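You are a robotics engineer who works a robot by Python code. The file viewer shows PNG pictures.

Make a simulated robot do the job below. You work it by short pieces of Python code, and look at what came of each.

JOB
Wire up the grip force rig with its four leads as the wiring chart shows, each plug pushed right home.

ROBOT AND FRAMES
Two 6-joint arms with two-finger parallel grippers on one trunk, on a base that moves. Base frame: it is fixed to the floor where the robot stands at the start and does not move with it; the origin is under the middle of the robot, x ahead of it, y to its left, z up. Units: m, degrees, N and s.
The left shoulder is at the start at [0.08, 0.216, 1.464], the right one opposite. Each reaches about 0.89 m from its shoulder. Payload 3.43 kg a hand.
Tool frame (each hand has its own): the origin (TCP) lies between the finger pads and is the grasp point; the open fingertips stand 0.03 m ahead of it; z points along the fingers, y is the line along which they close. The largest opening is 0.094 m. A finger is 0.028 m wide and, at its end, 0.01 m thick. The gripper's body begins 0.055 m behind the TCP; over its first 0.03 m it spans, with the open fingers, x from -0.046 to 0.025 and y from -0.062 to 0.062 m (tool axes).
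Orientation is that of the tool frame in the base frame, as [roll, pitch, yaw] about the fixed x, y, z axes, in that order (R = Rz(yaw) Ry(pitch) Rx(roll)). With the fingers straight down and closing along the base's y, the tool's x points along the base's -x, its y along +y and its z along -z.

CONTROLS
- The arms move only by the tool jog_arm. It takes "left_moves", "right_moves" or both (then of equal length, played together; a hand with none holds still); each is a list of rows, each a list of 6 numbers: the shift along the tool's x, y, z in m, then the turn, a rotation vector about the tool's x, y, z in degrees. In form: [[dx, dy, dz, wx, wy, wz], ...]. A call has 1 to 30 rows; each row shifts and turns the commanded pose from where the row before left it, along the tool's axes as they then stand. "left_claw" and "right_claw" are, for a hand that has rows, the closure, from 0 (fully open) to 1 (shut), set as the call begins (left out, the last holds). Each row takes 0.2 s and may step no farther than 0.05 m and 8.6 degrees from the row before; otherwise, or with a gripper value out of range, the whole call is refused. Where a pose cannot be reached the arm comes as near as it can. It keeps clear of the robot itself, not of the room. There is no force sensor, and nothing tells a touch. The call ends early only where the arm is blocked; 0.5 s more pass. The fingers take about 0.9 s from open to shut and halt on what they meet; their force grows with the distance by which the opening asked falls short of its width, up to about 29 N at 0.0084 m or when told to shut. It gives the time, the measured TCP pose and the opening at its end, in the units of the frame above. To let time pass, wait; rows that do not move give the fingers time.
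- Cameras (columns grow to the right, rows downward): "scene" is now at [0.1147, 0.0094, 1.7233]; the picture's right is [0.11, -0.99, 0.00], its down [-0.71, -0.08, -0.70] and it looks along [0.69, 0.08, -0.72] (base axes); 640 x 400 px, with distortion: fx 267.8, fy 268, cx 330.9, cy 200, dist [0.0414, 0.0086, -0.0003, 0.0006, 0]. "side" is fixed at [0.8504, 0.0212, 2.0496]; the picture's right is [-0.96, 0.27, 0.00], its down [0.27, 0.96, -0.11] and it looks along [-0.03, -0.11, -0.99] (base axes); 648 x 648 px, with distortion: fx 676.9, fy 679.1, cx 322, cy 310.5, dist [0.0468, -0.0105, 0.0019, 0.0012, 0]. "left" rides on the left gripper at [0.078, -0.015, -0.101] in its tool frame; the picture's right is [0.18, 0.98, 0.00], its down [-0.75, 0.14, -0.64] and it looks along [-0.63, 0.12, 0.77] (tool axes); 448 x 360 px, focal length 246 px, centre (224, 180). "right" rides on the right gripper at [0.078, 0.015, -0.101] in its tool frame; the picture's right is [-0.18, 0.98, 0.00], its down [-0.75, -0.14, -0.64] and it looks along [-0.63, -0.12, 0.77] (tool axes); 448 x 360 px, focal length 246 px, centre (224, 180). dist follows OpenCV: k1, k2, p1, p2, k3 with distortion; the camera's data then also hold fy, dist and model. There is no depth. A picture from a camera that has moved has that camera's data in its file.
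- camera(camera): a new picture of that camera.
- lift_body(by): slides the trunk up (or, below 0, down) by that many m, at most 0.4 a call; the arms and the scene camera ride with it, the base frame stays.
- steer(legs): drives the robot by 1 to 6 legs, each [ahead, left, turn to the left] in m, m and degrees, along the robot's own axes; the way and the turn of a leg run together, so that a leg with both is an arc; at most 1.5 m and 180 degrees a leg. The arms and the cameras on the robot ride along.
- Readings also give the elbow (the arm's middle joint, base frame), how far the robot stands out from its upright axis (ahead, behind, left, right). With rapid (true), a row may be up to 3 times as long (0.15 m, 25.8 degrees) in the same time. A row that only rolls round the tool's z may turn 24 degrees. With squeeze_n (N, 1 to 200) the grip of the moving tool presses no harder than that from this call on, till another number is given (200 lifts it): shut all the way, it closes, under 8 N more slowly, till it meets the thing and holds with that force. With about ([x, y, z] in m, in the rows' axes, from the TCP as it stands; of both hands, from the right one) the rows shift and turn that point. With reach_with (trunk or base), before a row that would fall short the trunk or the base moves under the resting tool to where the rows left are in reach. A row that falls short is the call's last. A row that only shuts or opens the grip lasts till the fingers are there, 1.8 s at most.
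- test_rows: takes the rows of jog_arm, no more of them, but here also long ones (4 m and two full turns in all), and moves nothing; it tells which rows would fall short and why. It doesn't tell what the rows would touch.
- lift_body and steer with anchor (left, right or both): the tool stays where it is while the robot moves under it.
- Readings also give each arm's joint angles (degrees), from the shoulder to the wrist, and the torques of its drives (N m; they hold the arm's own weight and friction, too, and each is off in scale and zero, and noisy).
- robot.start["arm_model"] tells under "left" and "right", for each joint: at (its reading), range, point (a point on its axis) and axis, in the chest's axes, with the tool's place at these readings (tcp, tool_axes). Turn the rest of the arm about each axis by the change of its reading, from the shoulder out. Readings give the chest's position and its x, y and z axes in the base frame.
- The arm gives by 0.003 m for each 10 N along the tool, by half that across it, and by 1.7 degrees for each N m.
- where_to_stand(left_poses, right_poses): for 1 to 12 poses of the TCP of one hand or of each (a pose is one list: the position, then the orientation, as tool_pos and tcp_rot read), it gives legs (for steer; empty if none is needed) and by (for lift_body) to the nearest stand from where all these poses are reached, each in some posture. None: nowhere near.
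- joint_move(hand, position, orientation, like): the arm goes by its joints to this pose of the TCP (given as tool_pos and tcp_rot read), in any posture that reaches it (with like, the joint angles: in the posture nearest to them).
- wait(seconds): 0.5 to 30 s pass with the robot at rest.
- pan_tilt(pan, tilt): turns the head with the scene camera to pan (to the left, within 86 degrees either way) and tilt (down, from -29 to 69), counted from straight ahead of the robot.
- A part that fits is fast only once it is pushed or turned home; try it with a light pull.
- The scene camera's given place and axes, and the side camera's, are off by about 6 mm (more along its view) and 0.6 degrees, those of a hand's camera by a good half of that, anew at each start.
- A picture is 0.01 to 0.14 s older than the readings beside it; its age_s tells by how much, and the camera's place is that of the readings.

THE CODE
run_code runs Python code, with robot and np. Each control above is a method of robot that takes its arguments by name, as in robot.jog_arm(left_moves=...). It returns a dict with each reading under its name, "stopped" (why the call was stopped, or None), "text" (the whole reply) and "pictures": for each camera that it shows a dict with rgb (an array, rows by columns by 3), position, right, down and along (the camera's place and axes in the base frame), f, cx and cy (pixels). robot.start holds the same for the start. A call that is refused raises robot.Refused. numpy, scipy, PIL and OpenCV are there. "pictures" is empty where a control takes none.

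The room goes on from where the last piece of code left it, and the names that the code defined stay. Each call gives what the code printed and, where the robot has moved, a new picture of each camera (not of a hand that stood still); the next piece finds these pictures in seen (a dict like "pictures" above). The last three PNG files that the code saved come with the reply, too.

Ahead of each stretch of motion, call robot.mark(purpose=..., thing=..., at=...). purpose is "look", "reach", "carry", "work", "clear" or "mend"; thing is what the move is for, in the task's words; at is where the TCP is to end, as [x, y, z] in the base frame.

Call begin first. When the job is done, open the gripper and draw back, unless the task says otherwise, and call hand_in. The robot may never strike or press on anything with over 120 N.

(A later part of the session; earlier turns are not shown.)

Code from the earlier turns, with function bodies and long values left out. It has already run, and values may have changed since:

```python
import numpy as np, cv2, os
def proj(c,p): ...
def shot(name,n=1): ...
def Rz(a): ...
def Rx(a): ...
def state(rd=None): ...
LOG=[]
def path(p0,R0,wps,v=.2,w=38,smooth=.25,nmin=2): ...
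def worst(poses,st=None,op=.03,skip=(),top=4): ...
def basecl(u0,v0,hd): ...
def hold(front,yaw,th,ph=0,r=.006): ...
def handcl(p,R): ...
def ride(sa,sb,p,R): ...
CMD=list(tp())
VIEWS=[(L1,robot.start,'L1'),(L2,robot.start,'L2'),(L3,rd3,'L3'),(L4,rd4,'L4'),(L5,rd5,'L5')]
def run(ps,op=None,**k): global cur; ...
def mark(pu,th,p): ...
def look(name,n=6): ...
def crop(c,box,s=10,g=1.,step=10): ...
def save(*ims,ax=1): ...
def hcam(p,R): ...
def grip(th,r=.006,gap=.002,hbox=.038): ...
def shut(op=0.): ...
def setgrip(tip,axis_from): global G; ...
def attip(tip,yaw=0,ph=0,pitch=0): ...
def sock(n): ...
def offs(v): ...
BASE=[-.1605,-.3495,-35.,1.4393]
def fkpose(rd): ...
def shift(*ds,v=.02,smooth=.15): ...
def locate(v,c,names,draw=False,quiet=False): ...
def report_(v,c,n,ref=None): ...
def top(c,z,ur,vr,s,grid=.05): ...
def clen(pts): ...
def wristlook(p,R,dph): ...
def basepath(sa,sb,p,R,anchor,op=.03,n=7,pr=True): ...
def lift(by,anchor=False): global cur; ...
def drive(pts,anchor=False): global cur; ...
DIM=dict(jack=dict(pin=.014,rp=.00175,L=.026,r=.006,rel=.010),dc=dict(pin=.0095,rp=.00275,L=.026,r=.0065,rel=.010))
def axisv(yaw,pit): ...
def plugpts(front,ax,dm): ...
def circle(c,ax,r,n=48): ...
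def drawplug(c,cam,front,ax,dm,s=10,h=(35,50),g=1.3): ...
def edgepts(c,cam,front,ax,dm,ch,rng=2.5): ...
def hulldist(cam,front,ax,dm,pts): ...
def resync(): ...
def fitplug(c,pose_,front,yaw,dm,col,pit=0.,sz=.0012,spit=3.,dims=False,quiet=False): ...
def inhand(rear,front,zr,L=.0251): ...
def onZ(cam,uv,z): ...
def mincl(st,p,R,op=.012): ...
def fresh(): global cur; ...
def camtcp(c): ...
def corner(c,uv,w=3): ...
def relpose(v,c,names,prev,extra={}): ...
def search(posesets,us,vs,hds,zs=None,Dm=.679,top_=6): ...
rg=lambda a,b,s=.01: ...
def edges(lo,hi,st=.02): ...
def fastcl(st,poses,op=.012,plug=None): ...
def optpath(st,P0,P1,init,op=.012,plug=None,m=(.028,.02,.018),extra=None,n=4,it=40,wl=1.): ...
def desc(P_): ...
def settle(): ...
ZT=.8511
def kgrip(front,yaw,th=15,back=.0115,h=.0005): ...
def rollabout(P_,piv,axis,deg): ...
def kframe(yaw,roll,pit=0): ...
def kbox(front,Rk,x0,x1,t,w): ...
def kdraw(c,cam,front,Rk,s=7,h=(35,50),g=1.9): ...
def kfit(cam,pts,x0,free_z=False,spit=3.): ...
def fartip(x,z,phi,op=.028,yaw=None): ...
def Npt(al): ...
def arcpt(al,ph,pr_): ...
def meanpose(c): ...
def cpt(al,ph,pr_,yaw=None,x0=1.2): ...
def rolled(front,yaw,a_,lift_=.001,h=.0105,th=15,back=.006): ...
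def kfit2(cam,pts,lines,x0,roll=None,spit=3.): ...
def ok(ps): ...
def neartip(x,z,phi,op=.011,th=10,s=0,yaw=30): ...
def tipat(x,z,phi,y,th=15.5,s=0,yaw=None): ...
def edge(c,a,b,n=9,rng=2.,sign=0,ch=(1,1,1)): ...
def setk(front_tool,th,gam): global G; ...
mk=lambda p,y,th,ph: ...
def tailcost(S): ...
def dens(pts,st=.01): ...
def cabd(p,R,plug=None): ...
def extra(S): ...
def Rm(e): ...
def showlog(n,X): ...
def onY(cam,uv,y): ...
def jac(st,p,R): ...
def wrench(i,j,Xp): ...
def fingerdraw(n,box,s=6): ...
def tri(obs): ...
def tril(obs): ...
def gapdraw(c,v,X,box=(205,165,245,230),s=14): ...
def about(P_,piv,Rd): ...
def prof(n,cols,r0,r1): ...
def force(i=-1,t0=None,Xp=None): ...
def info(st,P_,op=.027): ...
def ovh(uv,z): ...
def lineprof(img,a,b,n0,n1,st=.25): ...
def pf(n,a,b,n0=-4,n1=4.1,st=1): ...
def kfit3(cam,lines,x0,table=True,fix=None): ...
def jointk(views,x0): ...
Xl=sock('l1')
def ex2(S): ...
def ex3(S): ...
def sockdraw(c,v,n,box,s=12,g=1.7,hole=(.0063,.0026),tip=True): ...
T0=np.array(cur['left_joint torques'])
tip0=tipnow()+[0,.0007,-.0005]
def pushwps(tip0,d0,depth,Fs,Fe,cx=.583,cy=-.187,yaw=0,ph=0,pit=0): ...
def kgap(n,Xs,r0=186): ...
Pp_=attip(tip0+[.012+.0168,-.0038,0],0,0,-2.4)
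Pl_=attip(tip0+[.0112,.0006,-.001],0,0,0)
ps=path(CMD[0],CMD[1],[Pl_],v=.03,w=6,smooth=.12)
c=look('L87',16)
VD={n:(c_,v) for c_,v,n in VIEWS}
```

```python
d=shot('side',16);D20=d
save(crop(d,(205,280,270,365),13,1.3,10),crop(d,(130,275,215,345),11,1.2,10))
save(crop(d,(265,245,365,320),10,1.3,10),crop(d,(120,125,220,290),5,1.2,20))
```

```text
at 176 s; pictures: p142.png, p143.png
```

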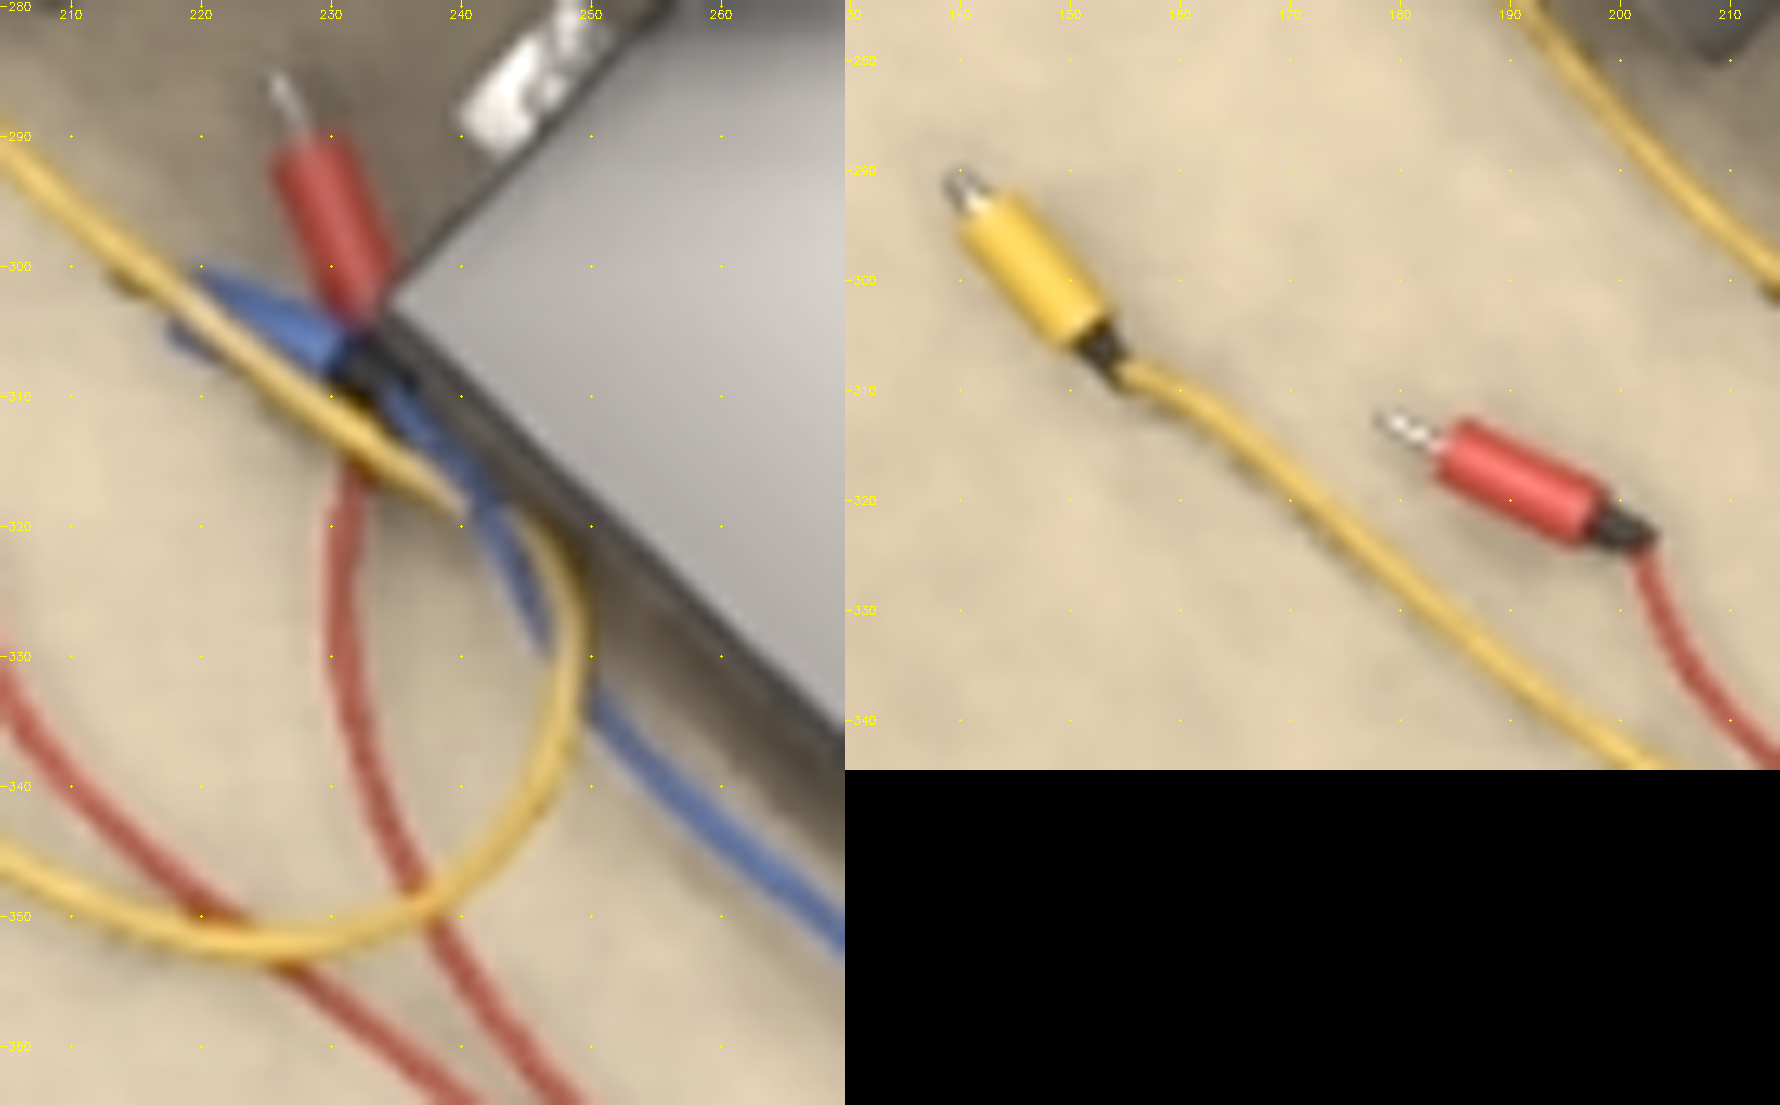

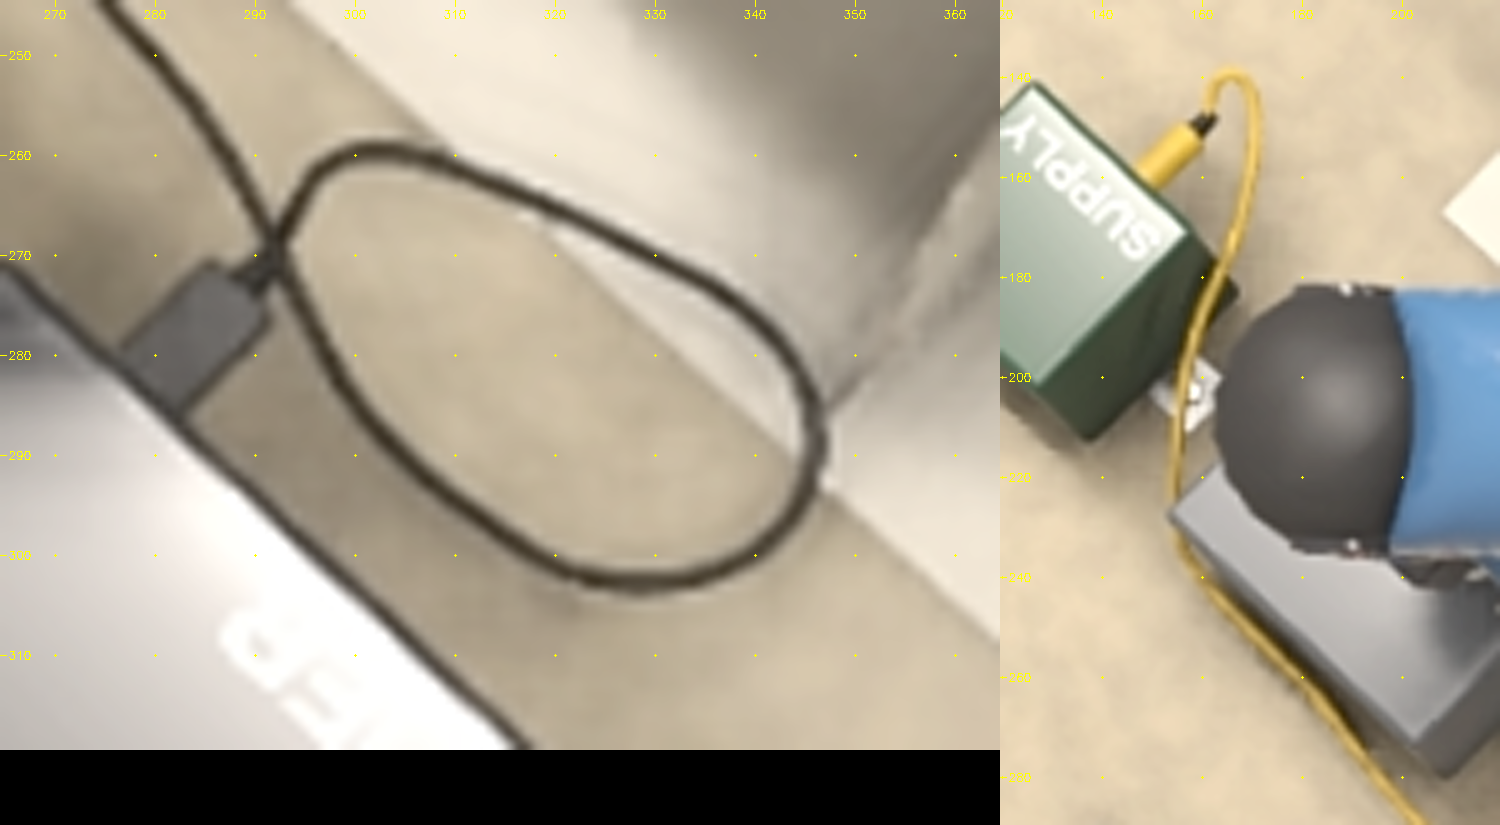

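```python
fy=ovh((142.4,293.8),ZT+.0057);ry=ovh((151.3,304.6),ZT+.0057);ywy=np.degrees(np.arctan2(*(fy-ry)[1::-1]));print(fy,ry,ywy,np.linalg.norm(fy-ry))
print('b2',ovh((218.3,303),ZT+.007),ovh((230.5,307),ZT+.009),'r2',ovh((228.2,290.8),ZT+.006),ovh((233.3,303),ZT+.006),'r1',ovh((184.5,315.3),ZT+.006),ovh((197,321.5),ZT+.006))
Py=hold(fy,ywy,12);print(desc(Py))
for z in(1.505,1.49,1.47):
    print(z,search([Py,(Py[0]+[0,0,.03],Py[1])],rg(-.19,-.13),rg(-.6,-.42,.02),(-40,-45,-50,-55),[z],top_=4))
setgrip((-.0236-.0095*np.cos(np.radians(12)),0,.0232-.0095*np.sin(np.radians(12))),(-.0236,0,.0232));Gy=G
Xd=sock('DC')
for ph_ in(0,-10,-15,-20,-25,-30):
    Ps=[attip(Xd+[-.006,0,0],0,ph_,0),attip(Xd+[.019,-.003,0],0,ph_,-1)]
    print(ph_,handcl(*Ps[0]),search(Ps,rg(-.27,-.17),rg(-.40,-.26,.01),(-40,-35,-30),[1.505],top_=3))
```

```text
[ 0.467  -0.7276  0.8568] [ 0.47   -0.7025  0.8568] -96.7091486919217 0.025286427294766975
b2 [ 0.3869 -0.6176  0.8581] [ 0.3772 -0.5964  0.8601] r2 [ 0.3591 -0.6201  0.8571] [ 0.3687 -0.5983  0.8571] r1 [ 0.4435 -0.6462  0.8571] [ 0.4363 -0.6223  0.8571]
([0.469, -0.71, 0.884], 'yaw -97 th 12 ph -0')
1.505 [(0.0638, -0.17, -0.5, -50, 1.505), (0.0618, -0.16, -0.52, -45, 1.505), (0.0612, -0.17, -0.48, -55, 1.505), (0.0581, -0.19, -0.5, -55, 1.505)]
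1.49 [(0.0582, -0.16, -0.5, -45, 1.49), (0.0574, -0.17, -0.46, -55, 1.49), (0.0568, -0.19, -0.48, -55, 1.49), (0.0554, -0.17, -0.54, -40, 1.49)]
1.47 [(0.053, -0.17, -0.46, -50, 1.47), (0.0496, -0.16, -0.48, -45, 1.47), (0.0491, -0.17, -0.44, -55, 1.47), (0.0478, -0.18, -0.5, -45, 1.47)]
0 (0.0253, 'cam', 'chart') [(0.0053, -0.27, -0.26, -35, 1.505), (0.0043, -0.26, -0.28, -30, 1.505), (0.0035, -0.27, -0.29, -30, 1.505)]
-10 (0.0263, 'cam', 'chart') [(0.0069, -0.25, -0.28, -35, 1.505), (0.0055, -0.24, -0.3, -30, 1.505), (0.0055, -0.26, -0.29, -35, 1.505)]
-15 (0.0228, 'body', 'box') [(0.0055, -0.24, -0.27, -40, 1.505), (0.004, -0.23, -0.29, -35, 1.505), (0.0036, -0.25, -0.28, -40, 1.505)]
-20 (0.0166, 'body', 'box') [(0.0036, -0.21, -0.32, -30, 1.505), (0.0028, -0.23, -0.31, -35, 1.505), (0.0017, -0.21, -0.3, -35, 1.505)]
-25 (0.0101, 'body', 'box') [(0.002, -0.2, -0.29, -40, 1.505), (0.0015, -0.19, -0.33, -30, 1.505), (0.0003, -0.21, -0.32, -35, 1.505)]
-30 (0.0032, 'body', 'box') [(0.0019, -0.18, -0.3, -40, 1.505), (0.0006, -0.17, -0.34, -30, 1.505)]
at 176 s; pictures: none, as the robot has not moved
```

```python
def gset(th,pin,gap=.002,r=.0057):
    g,Rg=grip(th,r,gap);fr=-Rg.T@g;setgrip(fr+Rg.T@[pin,0,0],fr);return fr
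import time
t0=time.time()
for th_ in(12,15,17):
    fr=gset(th_,.0095,.003);print(th_,fr)
    for ph_ in(20,10,0,-8):
        Ps=[attip(Xd+[-.005,0,0],0,ph_,0),attip(Xd+[.017,-.002,0],0,ph_,-1)]
        print('  ',ph_,handcl(*Ps[0]),handcl(*attip(Xd+[.009,0,0],0,ph_,0)),search(Ps,rg(-.33,-.15,.01),rg(-.36,-.16,.02),(-50,-40,-30,-20),[1.505,1.45] if ph_>=10 else[1.505],top_=2,Dm=.68))
print(time.time()-t0)
```

```text
12 [-0.0239  0.      0.0231]
   20 (0.0079, 'cam', 'gusset') (0.0166, 'body', 'box') [(0.0179, -0.18, -0.3, -40, 1.45), (0.0178, -0.16, -0.32, -40, 1.45)]
   10 (0.0099, 'cam', 'gusset') (0.0223, 'cam', 'gusset') [(0.0068, -0.3, -0.22, -40, 1.505), (0.0062, -0.31, -0.18, -50, 1.505)]
   0 (0.026, 'cam', 'chart') (0.0365, 'cam', 'gusset') [(0.0106, -0.3, -0.2, -50, 1.505), (0.0091, -0.27, -0.28, -30, 1.505)]
   -8 (0.0265, 'cam', 'chart') (0.0306, 'body', 'box') [(0.0102, -0.22, -0.32, -20, 1.505), (0.0089, -0.27, -0.26, -40, 1.505)]
15 [-0.0258  0.      0.022 ]
   20 (0.0139, 'cam', 'gusset') (0.0151, 'body', 'box') [(0.0222, -0.18, -0.3, -40, 1.45), (0.022, -0.16, -0.32, -40, 1.45)]
   10 (0.0149, 'cam', 'gusset') (0.0269, 'body', 'box') [(0.0057, -0.16, -0.3, -50, 1.45), (0.0052, -0.3, -0.24, -40, 1.505)]
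   0 (0.0305, 'cam', 'chart') (0.0356, 'block', 'box') [(0.0098, -0.24, -0.32, -20, 1.505), (0.0086, -0.29, -0.26, -40, 1.505)]
   -8 (0.029, 'body', 'box') (0.029, 'body', 'box') [(0.0121, -0.26, -0.26, -40, 1.505), (0.0099, -0.28, -0.28, -40, 1.505)]
17 [-0.027   0.      0.0211]
   20 (0.014, 'body', 'box') (0.014, 'body', 'box') [(0.0249, -0.18, -0.3, -40, 1.45), (0.0246, -0.16, -0.32, -40, 1.45)]
   10 (0.0186, 'cam', 'gusset') (0.0257, 'body', 'box') [(0.0101, -0.31, -0.2, -50, 1.505), (0.0085, -0.16, -0.3, -50, 1.45)]
   0 (0.0336, 'block', 'box') (0.0336, 'block', 'box') [(0.0127, -0.25, -0.28, -30, 1.505), (0.01, -0.23, -0.32, -20, 1.505)]
   -8 (0.0278, 'body', 'box') (0.0278, 'body', 'box') [(0.0115, -0.22, -0.34, -20, 1.505), (0.0101, -0.27, -0.28, -40, 1.505)]
12.584920883178711
at 176 s; pictures: none, as the robot has not moved
```

```python
def holdg(front,yaw,th,gap=.003,r=.0057,ph=0):
    g,Rg=grip(th,r,gap);Rp=Rz(yaw)@Rx(-ph);return np.array(front)+Rp@g,Rp@Rg
Py=holdg(fy,ywy,15);gset(15,.0095,.003)
for z in(1.47,1.45,1.43):
    print(z,'y2',search([Py,(Py[0]+[0,0,.03],Py[1])],rg(-.19,-.13),rg(-.56,-.40,.02),(-35,-40,-45),[z],top_=30)[::6])
    for ph_ in(17,20):
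        Ps=[attip(Xd+[-.005,0,0],0,ph_,0),attip(Xd+[.017,-.002,0],0,ph_,-1)]
        print('  DC',ph_,search(Ps,rg(-.22,-.14,.01),rg(-.38,-.28,.01),(-45,-40,-35),[z],top_=4,Dm=.68))
Pb2=holdg(np.array([.387,-.618,.857]),-65,12);Pr1=holdg(np.array([.4435,-.6462,.857]),-73,12)
for st_ in[(-.16,-.32,-40,1.45),(-.161,-.349,-35,1.44),(-.16,-.42,-40,1.45)]:
    print(st_,basecl(*st_[:3]),'\n  b2',info(st_,Pb2),'\n  r1',info(st_,Pr1))
```

```text
1.47 y2 [(0.0467, -0.17, -0.5, -45, 1.47), (0.0364, -0.19, -0.56, -40, 1.47), (0.0276, -0.18, -0.56, -40, 1.47), (0.0142, -0.16, -0.56, -40, 1.47)]
  DC 17 [(0.0158, -0.16, -0.31, -40, 1.47), (0.0149, -0.16, -0.32, -35, 1.47), (0.0137, -0.17, -0.3, -45, 1.47), (0.0136, -0.16, -0.31, -45, 1.47)]
  DC 20 [(0.0214, -0.16, -0.31, -40, 1.47), (0.0206, -0.16, -0.32, -35, 1.47), (0.0193, -0.17, -0.3, -45, 1.47), (0.0192, -0.18, -0.3, -40, 1.47)]
1.45 y2 [(0.0398, -0.17, -0.48, -45, 1.45), (0.0325, -0.16, -0.48, -45, 1.45), (0.022, -0.17, -0.5, -45, 1.45), (0.0131, -0.18, -0.52, -45, 1.45), (0.0056, -0.16, -0.54, -40, 1.45)]
  DC 17 [(0.019, -0.16, -0.31, -40, 1.45), (0.018, -0.16, -0.32, -35, 1.45), (0.0169, -0.17, -0.3, -45, 1.45), (0.0168, -0.16, -0.31, -45, 1.45)]
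  DC 20 [(0.0244, -0.16, -0.31, -40, 1.45), (0.0236, -0.16, -0.32, -35, 1.45), (0.0224, -0.17, -0.3, -45, 1.45), (0.0222, -0.17, -0.31, -40, 1.45)]
1.43 y2 [(0.0358, -0.17, -0.46, -45, 1.43), (0.0265, -0.19, -0.54, -35, 1.43), (0.0167, -0.18, -0.54, -35, 1.43), (0.0085, -0.19, -0.56, -35, 1.43), (0.0007, -0.18, -0.56, -35, 1.43)]
  DC 17 [(0.0224, -0.16, -0.31, -40, 1.43), (0.0214, -0.16, -0.32, -35, 1.43), (0.0204, -0.17, -0.3, -45, 1.43), (0.0203, -0.16, -0.31, -45, 1.43)]
  DC 20 [(0.0277, -0.16, -0.31, -40, 1.43), (0.0269, -0.16, -0.32, -35, 1.43), (0.0256, -0.17, -0.3, -45, 1.43), (0.0255, -0.18, -0.3, -40, 1.43)]
(-0.16, -0.32, -40, 1.45) (np.float64(0.03640860417106474), np.float64(0.03320511524750347), np.float64(0.005644758358555296)) 
  b2 D 0.670 q [-11.  40.  36.  -3. -88. -14.] body 0.260 self True [(-0.0012, 'finger', 'box'), (0.006, 'body', 'box')] 
  r1 D 0.719 q [ -8.  54.  12.  -5. -77. -23.] body 0.311 self True [(0.0252, 'body', 'box'), (0.0391, 'finger', 'box')]
(-0.161, -0.349, -35, 1.44) (np.float64(0.05782797646701083), np.float64(0.0356544367423966), np.float64(0.009027745169285561)) 
  b2 D 0.663 q [-14.  39.  41.  -3. -91. -16.] body 0.246 self True [(-0.0012, 'finger', 'box'), (0.006, 'body', 'box')] 
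  r1 D 0.713 q [-12.  54.  12.  -5. -78. -24.] body 0.305 self True [(0.0252, 'body', 'box'), (0.0391, 'finger', 'box')]
(-0.16, -0.42, -40, 1.45) (np.float64(0.13125494426147577), np.float64(0.03320511524750347), np.float64(0.005644758358555296)) 
  b2 D 0.610 q [  -3.   22.   66.   -5. -100.  -22.] body 0.199 self True [(-0.0339, 'upper', 'chart'), (-0.0062, 'fore', 'chart')] 
  r1 D 0.659 q [ -1.  36.  44.  -6. -90. -31.] body 0.261 self True [(0.0215, 'upper', 'chart'), (0.0252, 'body', 'box')]
at 176 s; pictures: none, as the robot has not moved
```

```python
st=state();CMD[0]=CMD[0]+[0,0,0]
for v0 in(-.53,-.54,-.55): print(v0,info((-.163,v0,-40,1.506),Py))
SY=(-.163,-.545,-40,1.506)
PA=mk((.40,-.675,1.06),-55,8,0);print(info(st,PA),'\n',info(SY,PA));basepath(st,SY,*PA,True)
P1_=mk((.2655,-.689,.945),0,18,0);print(info(st,P1_))
W_=optpath(st,P1_,PA,[mk((.28,-.685,1.0),-3,16,0),mk((.33,-.68,1.05),-22,8,0)],op=.028,m=(.024,.024,.02),it=30)
for w in W_: print(desc(w))
ps=path(CMD[0],CMD[1],[P1_]+W_+[PA],v=.15,w=36,smooth=.22)
a,h,f,D,q,bc=fastcl(st,ps,.028);print(a.round(3),'\n',h.round(3),'\n',f.round(3),q[:,4].min(),bc.min(),D.max())
ps2=path(*PA,[mk((.462,-.70,.985),-90,13,0),(Py[0]+[0,0,.025],Py[1])],v=.16,w=38)
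a,h,f,D,q,bc=fastcl(SY,ps2,.028);print(a.round(3),'\n',h.round(3),'\n',f.round(3),q[:,4].min(),bc.min(),D.max())
```

```text
-0.53 D 0.693 q [  1.  47.  12. -14. -68. -52.] body 0.307 self True [(0.0441, 'body', 'box'), (0.0618, 'finger', 'box')]
-0.54 D 0.688 q [  2.  46.  12. -14. -67. -52.] body 0.308 self True [(0.0441, 'body', 'box'), (0.0618, 'finger', 'box')]
-0.55 D 0.683 q [  3.  43.  18. -14. -70. -54.] body 0.299 self True [(0.0441, 'body', 'box'), (0.0618, 'finger', 'box')]
D 0.666 q [ -5.  50.  39.  -1. -97. -10.] body 0.308 self True [(0.1014, 'finger', 'box'), (0.1217, 'fore', 'chart')] 
 D 0.524 q [   5.   20.   93.   -3. -120.  -21.] body 0.201 self False [(0.0099, 'upper', 'chart'), (0.0207, 'fore', 'chart')]
anchor [ 0.4   -0.675  1.06 ] worst (0.0099, 'upper', 'chart') Dmax 0.666 q6 -120 leg 0.111 rod 0.009
D 0.665 q [-11.  38.  40.  14. -89.  49.] body 0.250 self True [(0.0157, 'finger', 'box'), (0.0298, 'cam', 'chart')]
cost 0.0775 arm 0.035 hand 0.024 finger 0.019 D 0.666 q6 -103 body 0.250
([0.274, -0.684, 0.999], 'yaw -14 th 22 ph 1')
([0.33, -0.68, 1.032], 'yaw -33 th 17 ph 2')
[0.028 0.037 0.049 0.061 0.073 0.083 0.094 0.103 0.113 0.119 0.122] 
 [0.025 0.029 0.026 0.027 0.043 0.061 0.081 0.1   0.121 0.133 0.128] 
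 [0.01  0.015 0.02  0.035 0.049 0.061 0.072 0.081 0.091 0.098 0.101] -102.64207488476602 0.2497570440661502 0.6698757355209868
[0.01  0.013 0.017 0.023 0.031 0.04  0.048 0.059 0.068 0.073] 
 [0.125 0.117 0.107 0.098 0.089 0.083 0.078 0.069 0.056 0.052] 
 [0.098 0.089 0.079 0.071 0.067 0.066 0.066 0.052 0.032 0.026] -119.03521711325443 0.20260544850911305 0.6704539769390161
at 176 s; pictures: none, as the robot has not moved
```

```python
print(sorted({tuple(np.round(state(rd),2).tolist()) for p_,R_,rd in LOG}))
for s_ in[(-.163,-.56,-40,1.506),(-.163,-.53,-45,1.506),(-.165,-.54,-43,1.506),(-.165,-.55,-43,1.506)]: print(s_,basecl(*s_[:3]),info(s_,Py))
SY=(-.163,-.55,-43,1.506)
Ppost=mk((.458,-.745,1.0),-85,12,0);PA=ride(SY,st,*Ppost);print(desc(PA),info(st,PA),'\n',info(SY,Ppost));basepath(st,SY,*PA,False)
W_=optpath(st,P1_,PA,[mk((.28,-.675,1.0),-14,20,0),mk((.35,-.62,1.02),-45,15,0)],op=.028,m=(.024,.024,.02),it=30)
for w in W_: print(desc(w))
ps=path(CMD[0],CMD[1],[P1_]+W_+[PA],v=.15,w=38,smooth=.22)
a,h,f,D,q,bc=fastcl(st,ps,.028);print(a.round(3),'\n',h.round(3),'\n',f.round(3),q[:,4].min(),bc.min(),D.max());ok(ps)
```

```text
[(-0.32, -0.4, -40.03, 1.51), (-0.23, -0.37, -39.96, 1.51), (-0.23, -0.37, -39.95, 1.51), (-0.22, -0.37, -40.29, 1.51), (-0.22, -0.37, -40.28, 1.51), (-0.22, -0.37, -39.96, 1.51), (-0.22, -0.37, -39.94, 1.51), (-0.22, -0.37, -39.91, 1.5), (-0.22, -0.3, -40.06, 1.51), (-0.22, -0.3, -40.05, 1.51), (-0.22, -0.29, -40.07, 1.51), (-0.22, -0.29, -40.06, 1.51), (-0.22, -0.29, -40.01, 1.51), (-0.21, -0.3, -40.04, 1.51), (-0.21, -0.3, -40.03, 1.5), (-0.21, -0.3, -40.0, 1.51), (-0.21, -0.29, -40.04, 1.51), (-0.21, -0.29, -40.03, 1.51), (-0.21, -0.29, -40.0, 1.51), (-0.17, -0.53, -45.04, 1.5), (-0.16, -0.63, -45.02, 1.47), (-0.16, -0.63, -45.01, 1.47),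 (-0.16, -0.63, -45.01, 1.51), (-0.16, -0.53, -45.02, 1.51), (-0.16, -0.53, -45.01, 1.51), (-0.16, -0.53, -45.0, 1.51), (-0.16, -0.53, -44.96, 1.5), (-0.16, -0.5, -44.81, 1.47), (-0.16, -0.35, -34.98, 1.44), (-0.16, -0.35, -34.97, 1.44), (-0.16, -0.35, -34.97, 1.46), (-0.16, -0.35, -34.97, 1.47), (-0.16, -0.35, -34.96, 1.44)]
(-0.163, -0.56, -40, 1.506) (np.float64(0.11646326092736295), np.float64(0.03620511524750347), np.float64(0.008644758358555299)) D 0.679 q [  4.  39.  27. -14. -74. -56.] body 0.283 self True [(0.0441, 'body', 'box'), (0.0618, 'finger', 'box')]
(-0.163, -0.53, -45, 1.506) (np.float64(0.15135185261337641), np.float64(0.03572077938642146), np.float64(0.007436508138959547)) D 0.679 q [  7.  39.  27. -13. -74. -54.] body 0.289 self True [(0.0441, 'body', 'box'), (0.0618, 'finger', 'box')]
(-0.165, -0.54, -43, 1.506) (np.float64(0.14011530863431798), np.float64(0.03779831444864981), np.float64(0.009778049922799764)) D 0.681 q [  5.  40.  24. -13. -73. -54.] body 0.293 self True [(0.0441, 'body', 'box'), (0.0618, 'finger', 'box')]
(-0.165, -0.55, -43, 1.506) (np.float64(0.13329355773371576), np.float64(0.03779831444864981), np.float64(0.009778049922799764)) D 0.676 q [  6.  37.  30. -13. -75. -56.] body 0.282 self True [(0.0441, 'body', 'box'), (0.0618, 'finger', 'box')]
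([0.409, -0.536, 1.001], 'yaw -82 th 12 ph -0') D 0.621 q [   4.   32.   62.   -9. -102.  -47.] body 0.253 self True [(0.034, 'fore', 'chart'), (0.0429, 'finger', 'box')] 
 D 0.621 q [   4.   32.   62.   -9. -102.  -47.] body 0.253 self True [(0.0529, 'upper', 'chart'), (0.0637, 'fore', 'chart')]
ride [ 0.458 -0.745  1.   ] worst (0.034, 'fore', 'chart') Dmax 0.621 q6 -102 leg 0.111 rod 0.008
cost 0.1257 arm 0.024 hand 0.024 finger 0.018 D 0.665 q6 -109 body 0.226
([0.276, -0.62, 0.982], 'yaw -25 th 20 ph -1')
([0.337, -0.576, 0.992], 'yaw -53 th 17 ph 1')
[0.028 0.032 0.031 0.028 0.025 0.025 0.026 0.027 0.028 0.029 0.03  0.032 0.033 0.034] 
 [0.025 0.029 0.027 0.026 0.025 0.033 0.047 0.064 0.083 0.105 0.115 0.118 0.12  0.121] 
 [0.01  0.014 0.018 0.02  0.022 0.022 0.025 0.027 0.03  0.033 0.035 0.038 0.041 0.042] -109.03119544473006 0.22941957074383174 0.670050270388984
every row is in reach
at 176 s; pictures: scene, side
```

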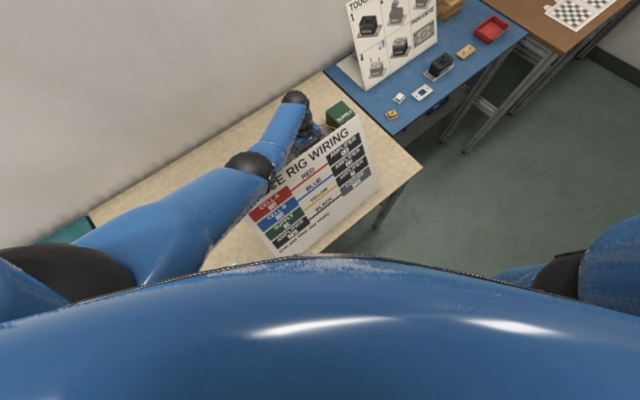

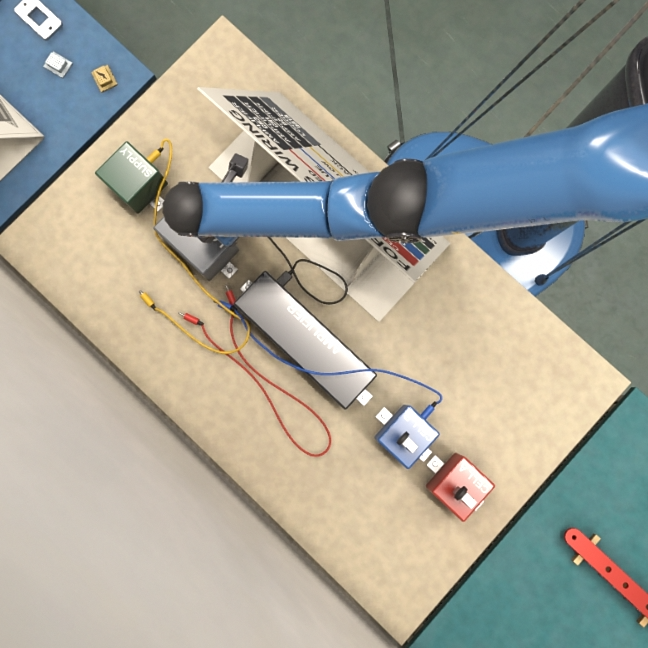

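```python
mark('reach','second yellow plug',Py[0])
run(ps,op=.028)
c=look('L88',10);VD={n:(c_,v) for c_,v,n in VIEWS}
save(crop(c,(0,0,448,360),3,1.3,50))
```

```text
t 179.2 cmd [ 0.409  -0.5357  1.0006] meas-cmd mm [-0.1  1.7  1. ] rot [0.06 0.3  0.22] open 0.0278 
 q [4.0, 31.4, 0.0, 62.8, -8.7, -102.8, -47.2] tq [-0.61, 14.31, -2.63, 10.11, -0.07, -0.08, 0.06] st [ -0.2199  -0.3745 -39.9447   1.5047]
at 179 s; pictures: scene, left, side, p144.png
```

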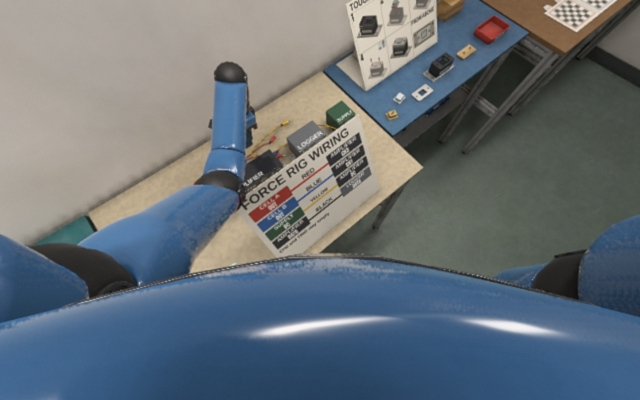

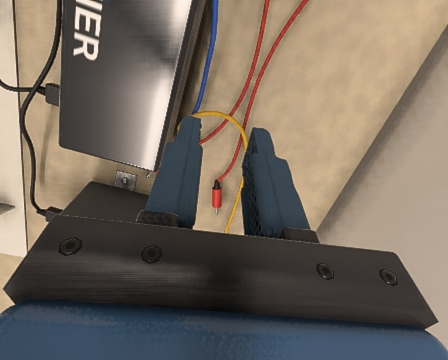

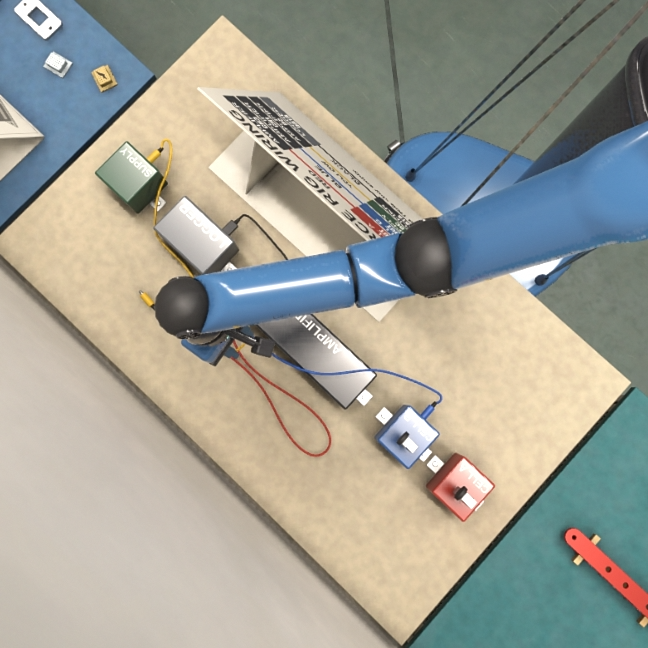

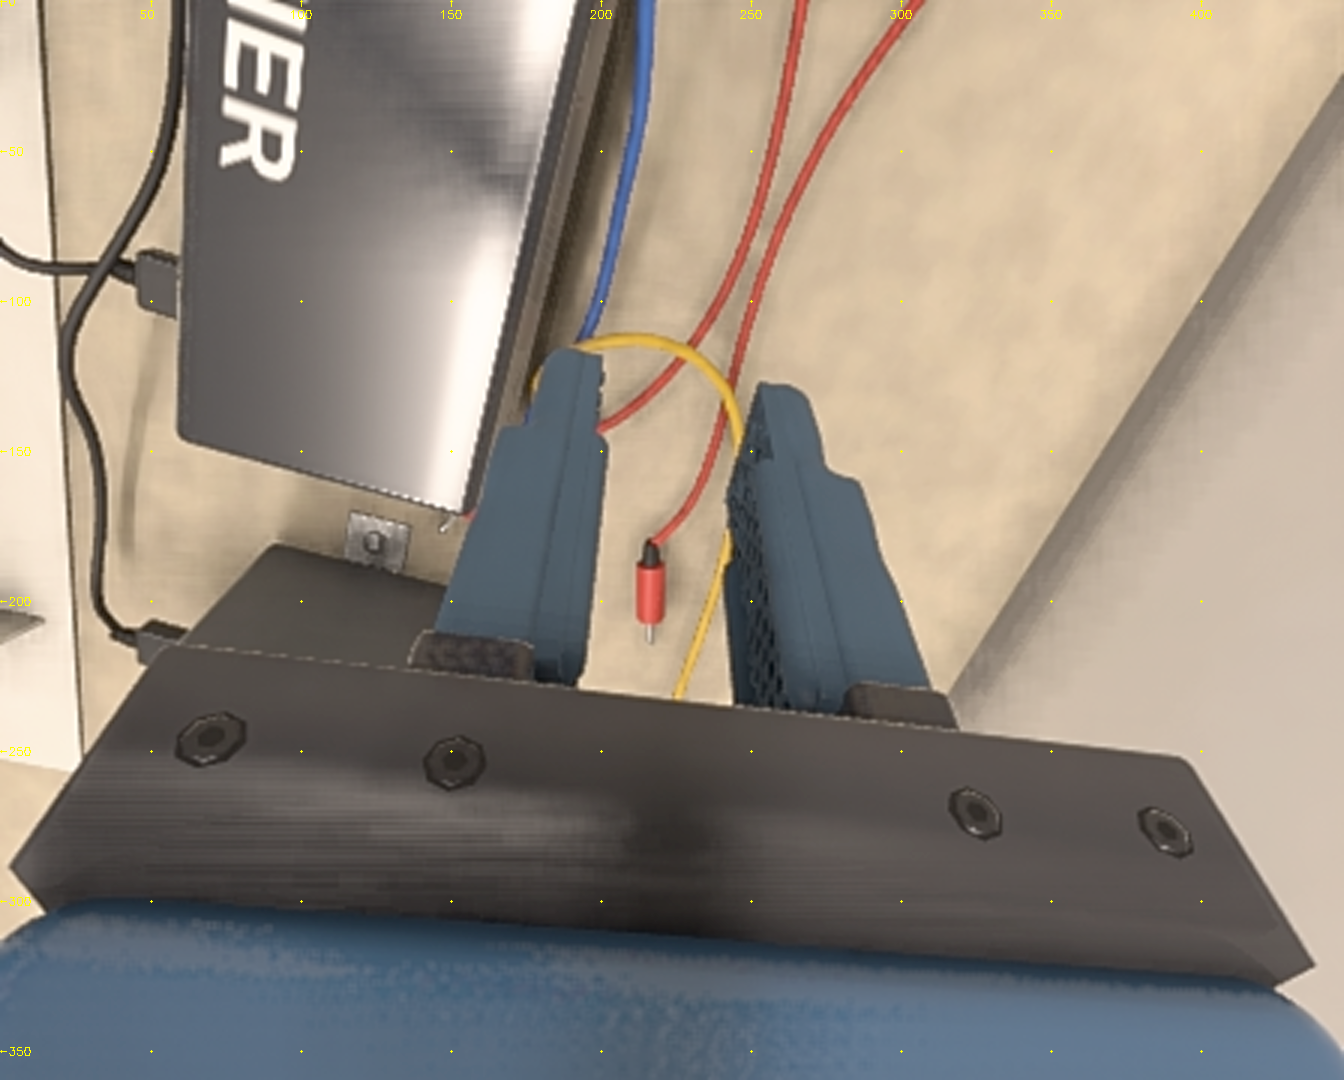

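```python
def ovray(uv):
    a_=ovh(uv,1.2);b_=ovh(uv,.85);return a_,(b_-a_)/np.linalg.norm(b_-a_)
def curve3(ovpts,cam,hpts,zr=(.85,1.0)):
    "height of overhead cable points from a hand picture's polyline of the same cable"
    H=np.array(hpts,float);H=np.vstack([np.linspace(a_,b_,20) for a_,b_ in zip(H[:-1],H[1:])]);out=[]
    for uv in ovpts:
        zs=np.arange(*zr,.001);Q=np.array([ovh(uv,z_) for z_ in zs]);q=proj(cam,Q);dd=np.sqrt(((q[:,None]-H[None])**2).sum(2)).min(1);i=dd.argmin();out.append(Q[i]);print(uv,Q[i].round(3),round(dd[i],1))
    return np.array(out)
cam88=hcam(*meanpose(VD['L88'][0]))
curve3([(276,246),(285,257),(292,269),(296,278),(302,288),(311,296),(320,301)],cam88,[(35,205),(33,165),(27,140),(22,120),(27,102),(38,86),(50,62),(57,35),(58,0)])
mark('reach','second yellow plug',Py[0])
BASE[3]=1.506
drive([SY[:3]]);resync()
c=look('L89',8);d=shot('side',6);save(crop(c,(0,0,448,360),3,1.3,50))
```

```text
(276, 246) [ 0.245 -0.608  0.885] 0.3
(285, 257) [ 0.25  -0.582  0.896] 0.2
(292, 269) [ 0.256 -0.559  0.891] 0.4
(296, 278) [ 0.263 -0.543  0.891] 0.3
(302, 288) [ 0.268 -0.524  0.889] 0.7
(311, 296) [ 0.267 -0.503  0.88 ] 0.9
(320, 301) [ 0.262 -0.487  0.869] 1.6
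drive t 181.8 None [ -0.165   -0.5513 -43.1122   1.5061] [-0.837, 0.003] meas-cmd [2.3 2.1 0.7] [0.18 0.21 0.27]
fk-cmd [1.7 1.  2.5] meas-cmd [2.3 2.1 0.7]
at 182 s; pictures: scene, right, left, side, p145.png
```

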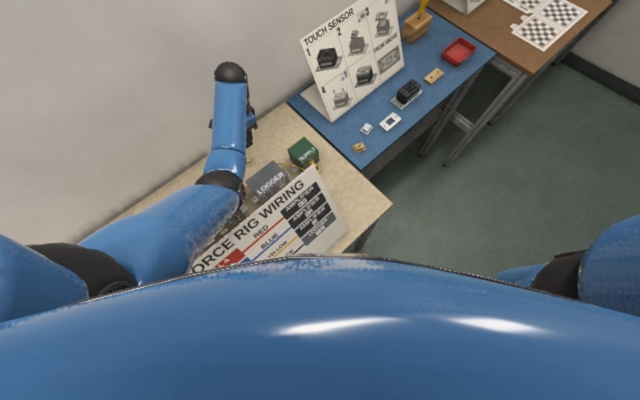

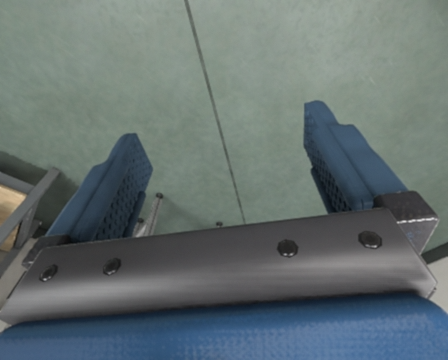

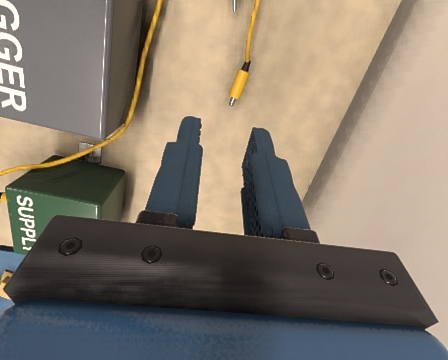

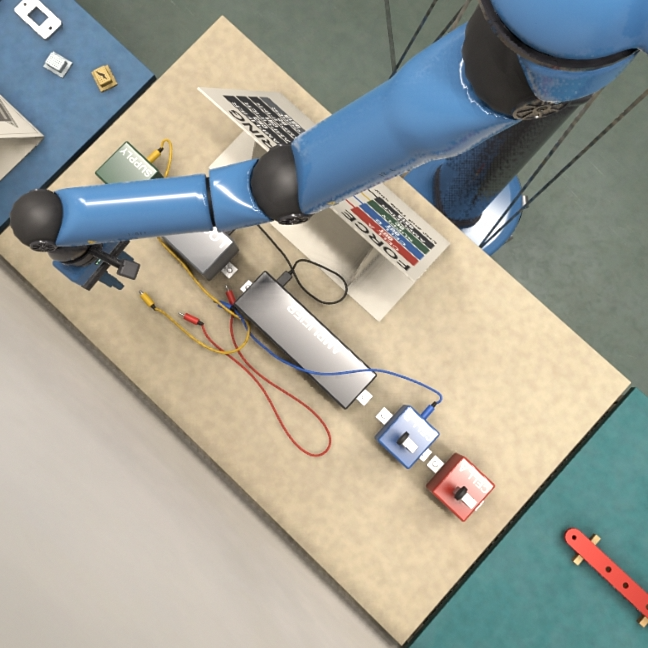

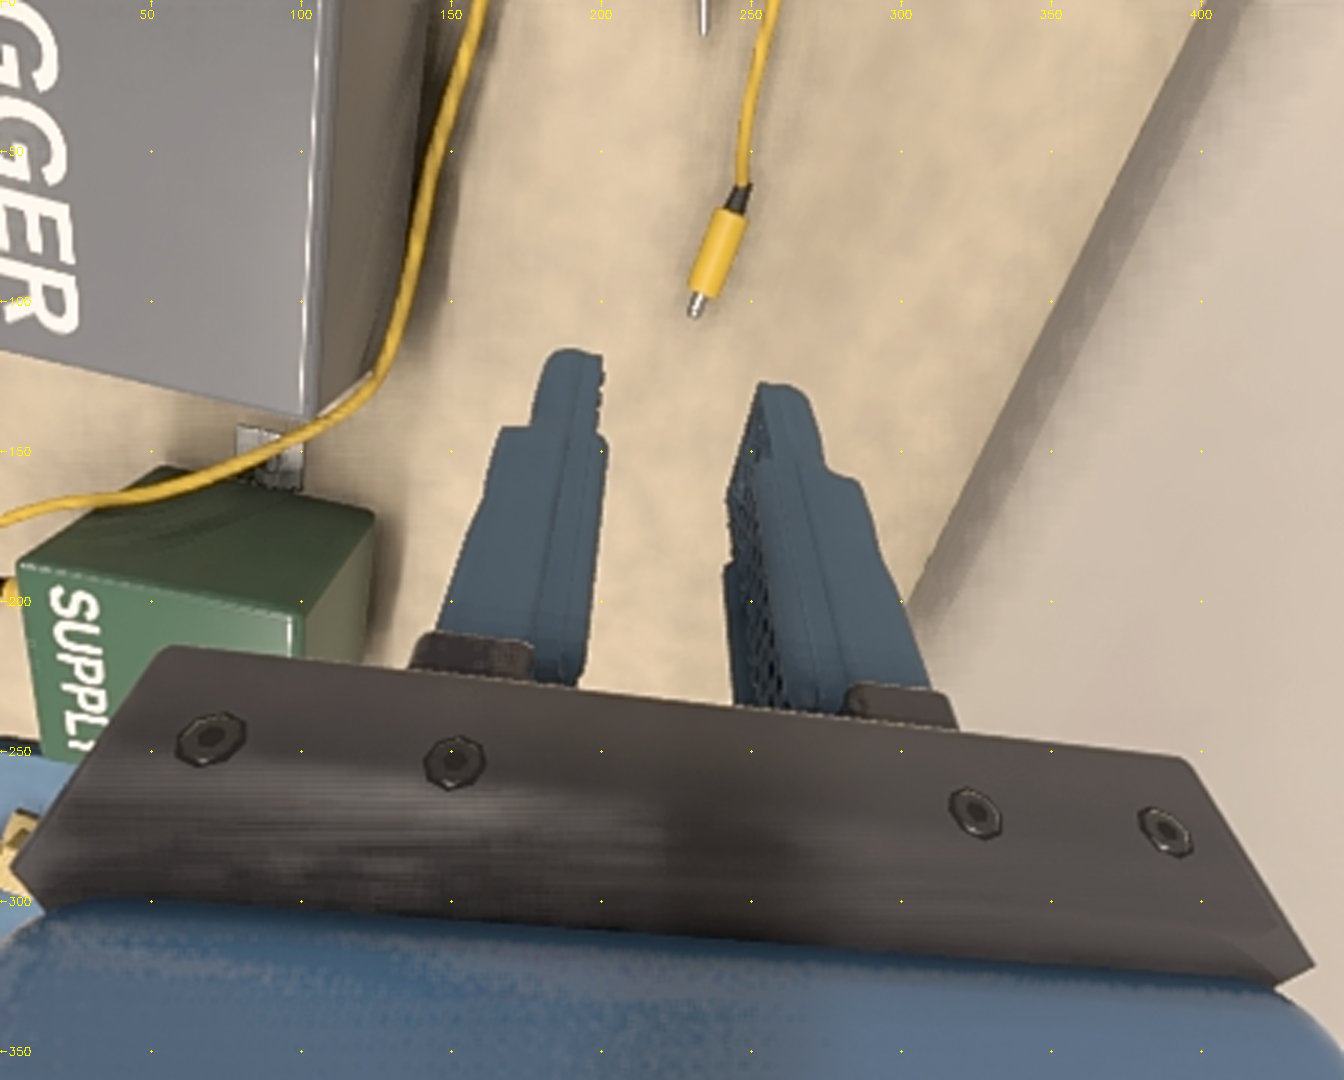

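```python
CMD[0]=CMD[0]+[.002,.0016,0];CMD[1]=Rz(.2)@CMD[1]
r=fitplug(c,meanpose(c),fy,ywy,DIM['dc'],'yellow',sz=.0001,spit=.05);fy2,ywy2=r[0],r[1]
Py=holdg(np.r_[fy2[:2],ZT+.0057],(ywy2+ywy)/2,15);Pya=(Py[0]+[0,0,.02],Py[1])
ps=path(CMD[0],CMD[1],[Pya],v=.13,w=30,smooth=.25);worst(ps,op=.028)
if ok(ps):
    run(ps)
    c=look('L90',8);mp=meanpose(c)
    r=fitplug(c,mp,fy2,ywy2,DIM['dc'],'yellow',sz=.0001,spit=.05);r2_=fitplug(c,mp,fy2,ywy2,DIM['dc'],'yellow',sz=.0004,spit=10)
    save(crop(c,(0,0,448,360),2,1.3,50),drawplug(c,hcam(*mp),r[0],axisv(r[1],r[2]),DIM['dc'],s=7));print((mp[0]-CMD[0])*1e3)
```

```text
front [ 0.4678 -0.7278  0.8571] yaw,pitch [-95.8   0. ] L,r [24.91  5.89] sd z 0.10 pitch 0.05 n 79 rms 0.21
n 6 Dmax 0.663 qmin [   4.   31.   41.  -13. -101.  -57.] qmax [  7.  34.  62.  -9. -82. -48.]
   [('finger', 'table', 0.021, 5), ('body', 'box', 0.0506, 5), ('upper', 'chart', 0.0511, 1), ('fore', 'chart', 0.056, 2)]
every row is in reach
t 184.1 cmd [ 0.4699 -0.7087  0.9047] meas-cmd mm [-1.8  2.   1.5] rot [-0.09  0.11  0.18] open 0.0278 
 q [6.6, 33.1, 0.0, 42.0, -12.8, -83.1, -57.1] tq [-0.53, 15.4, -2.27, 8.66, -0.11, -0.05, 0.25] st [ -0.165   -0.5489 -43.1066   1.5054]
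front [ 0.4676 -0.7283  0.8571] yaw,pitch [-95.95  -0.  ] L,r [24.8   5.63] sd z 0.10 pitch 0.05 n 99 rms 0.19
front [ 0.4676 -0.728   0.8584] yaw,pitch [-96.21  -2.95] L,r [24.78  5.61] sd z 1.32 pitch 3.09 n 100 rms 0.19
[-1.5587  0.7865  2.0779]
at 184 s; pictures: scene, left, side, p146.png
```

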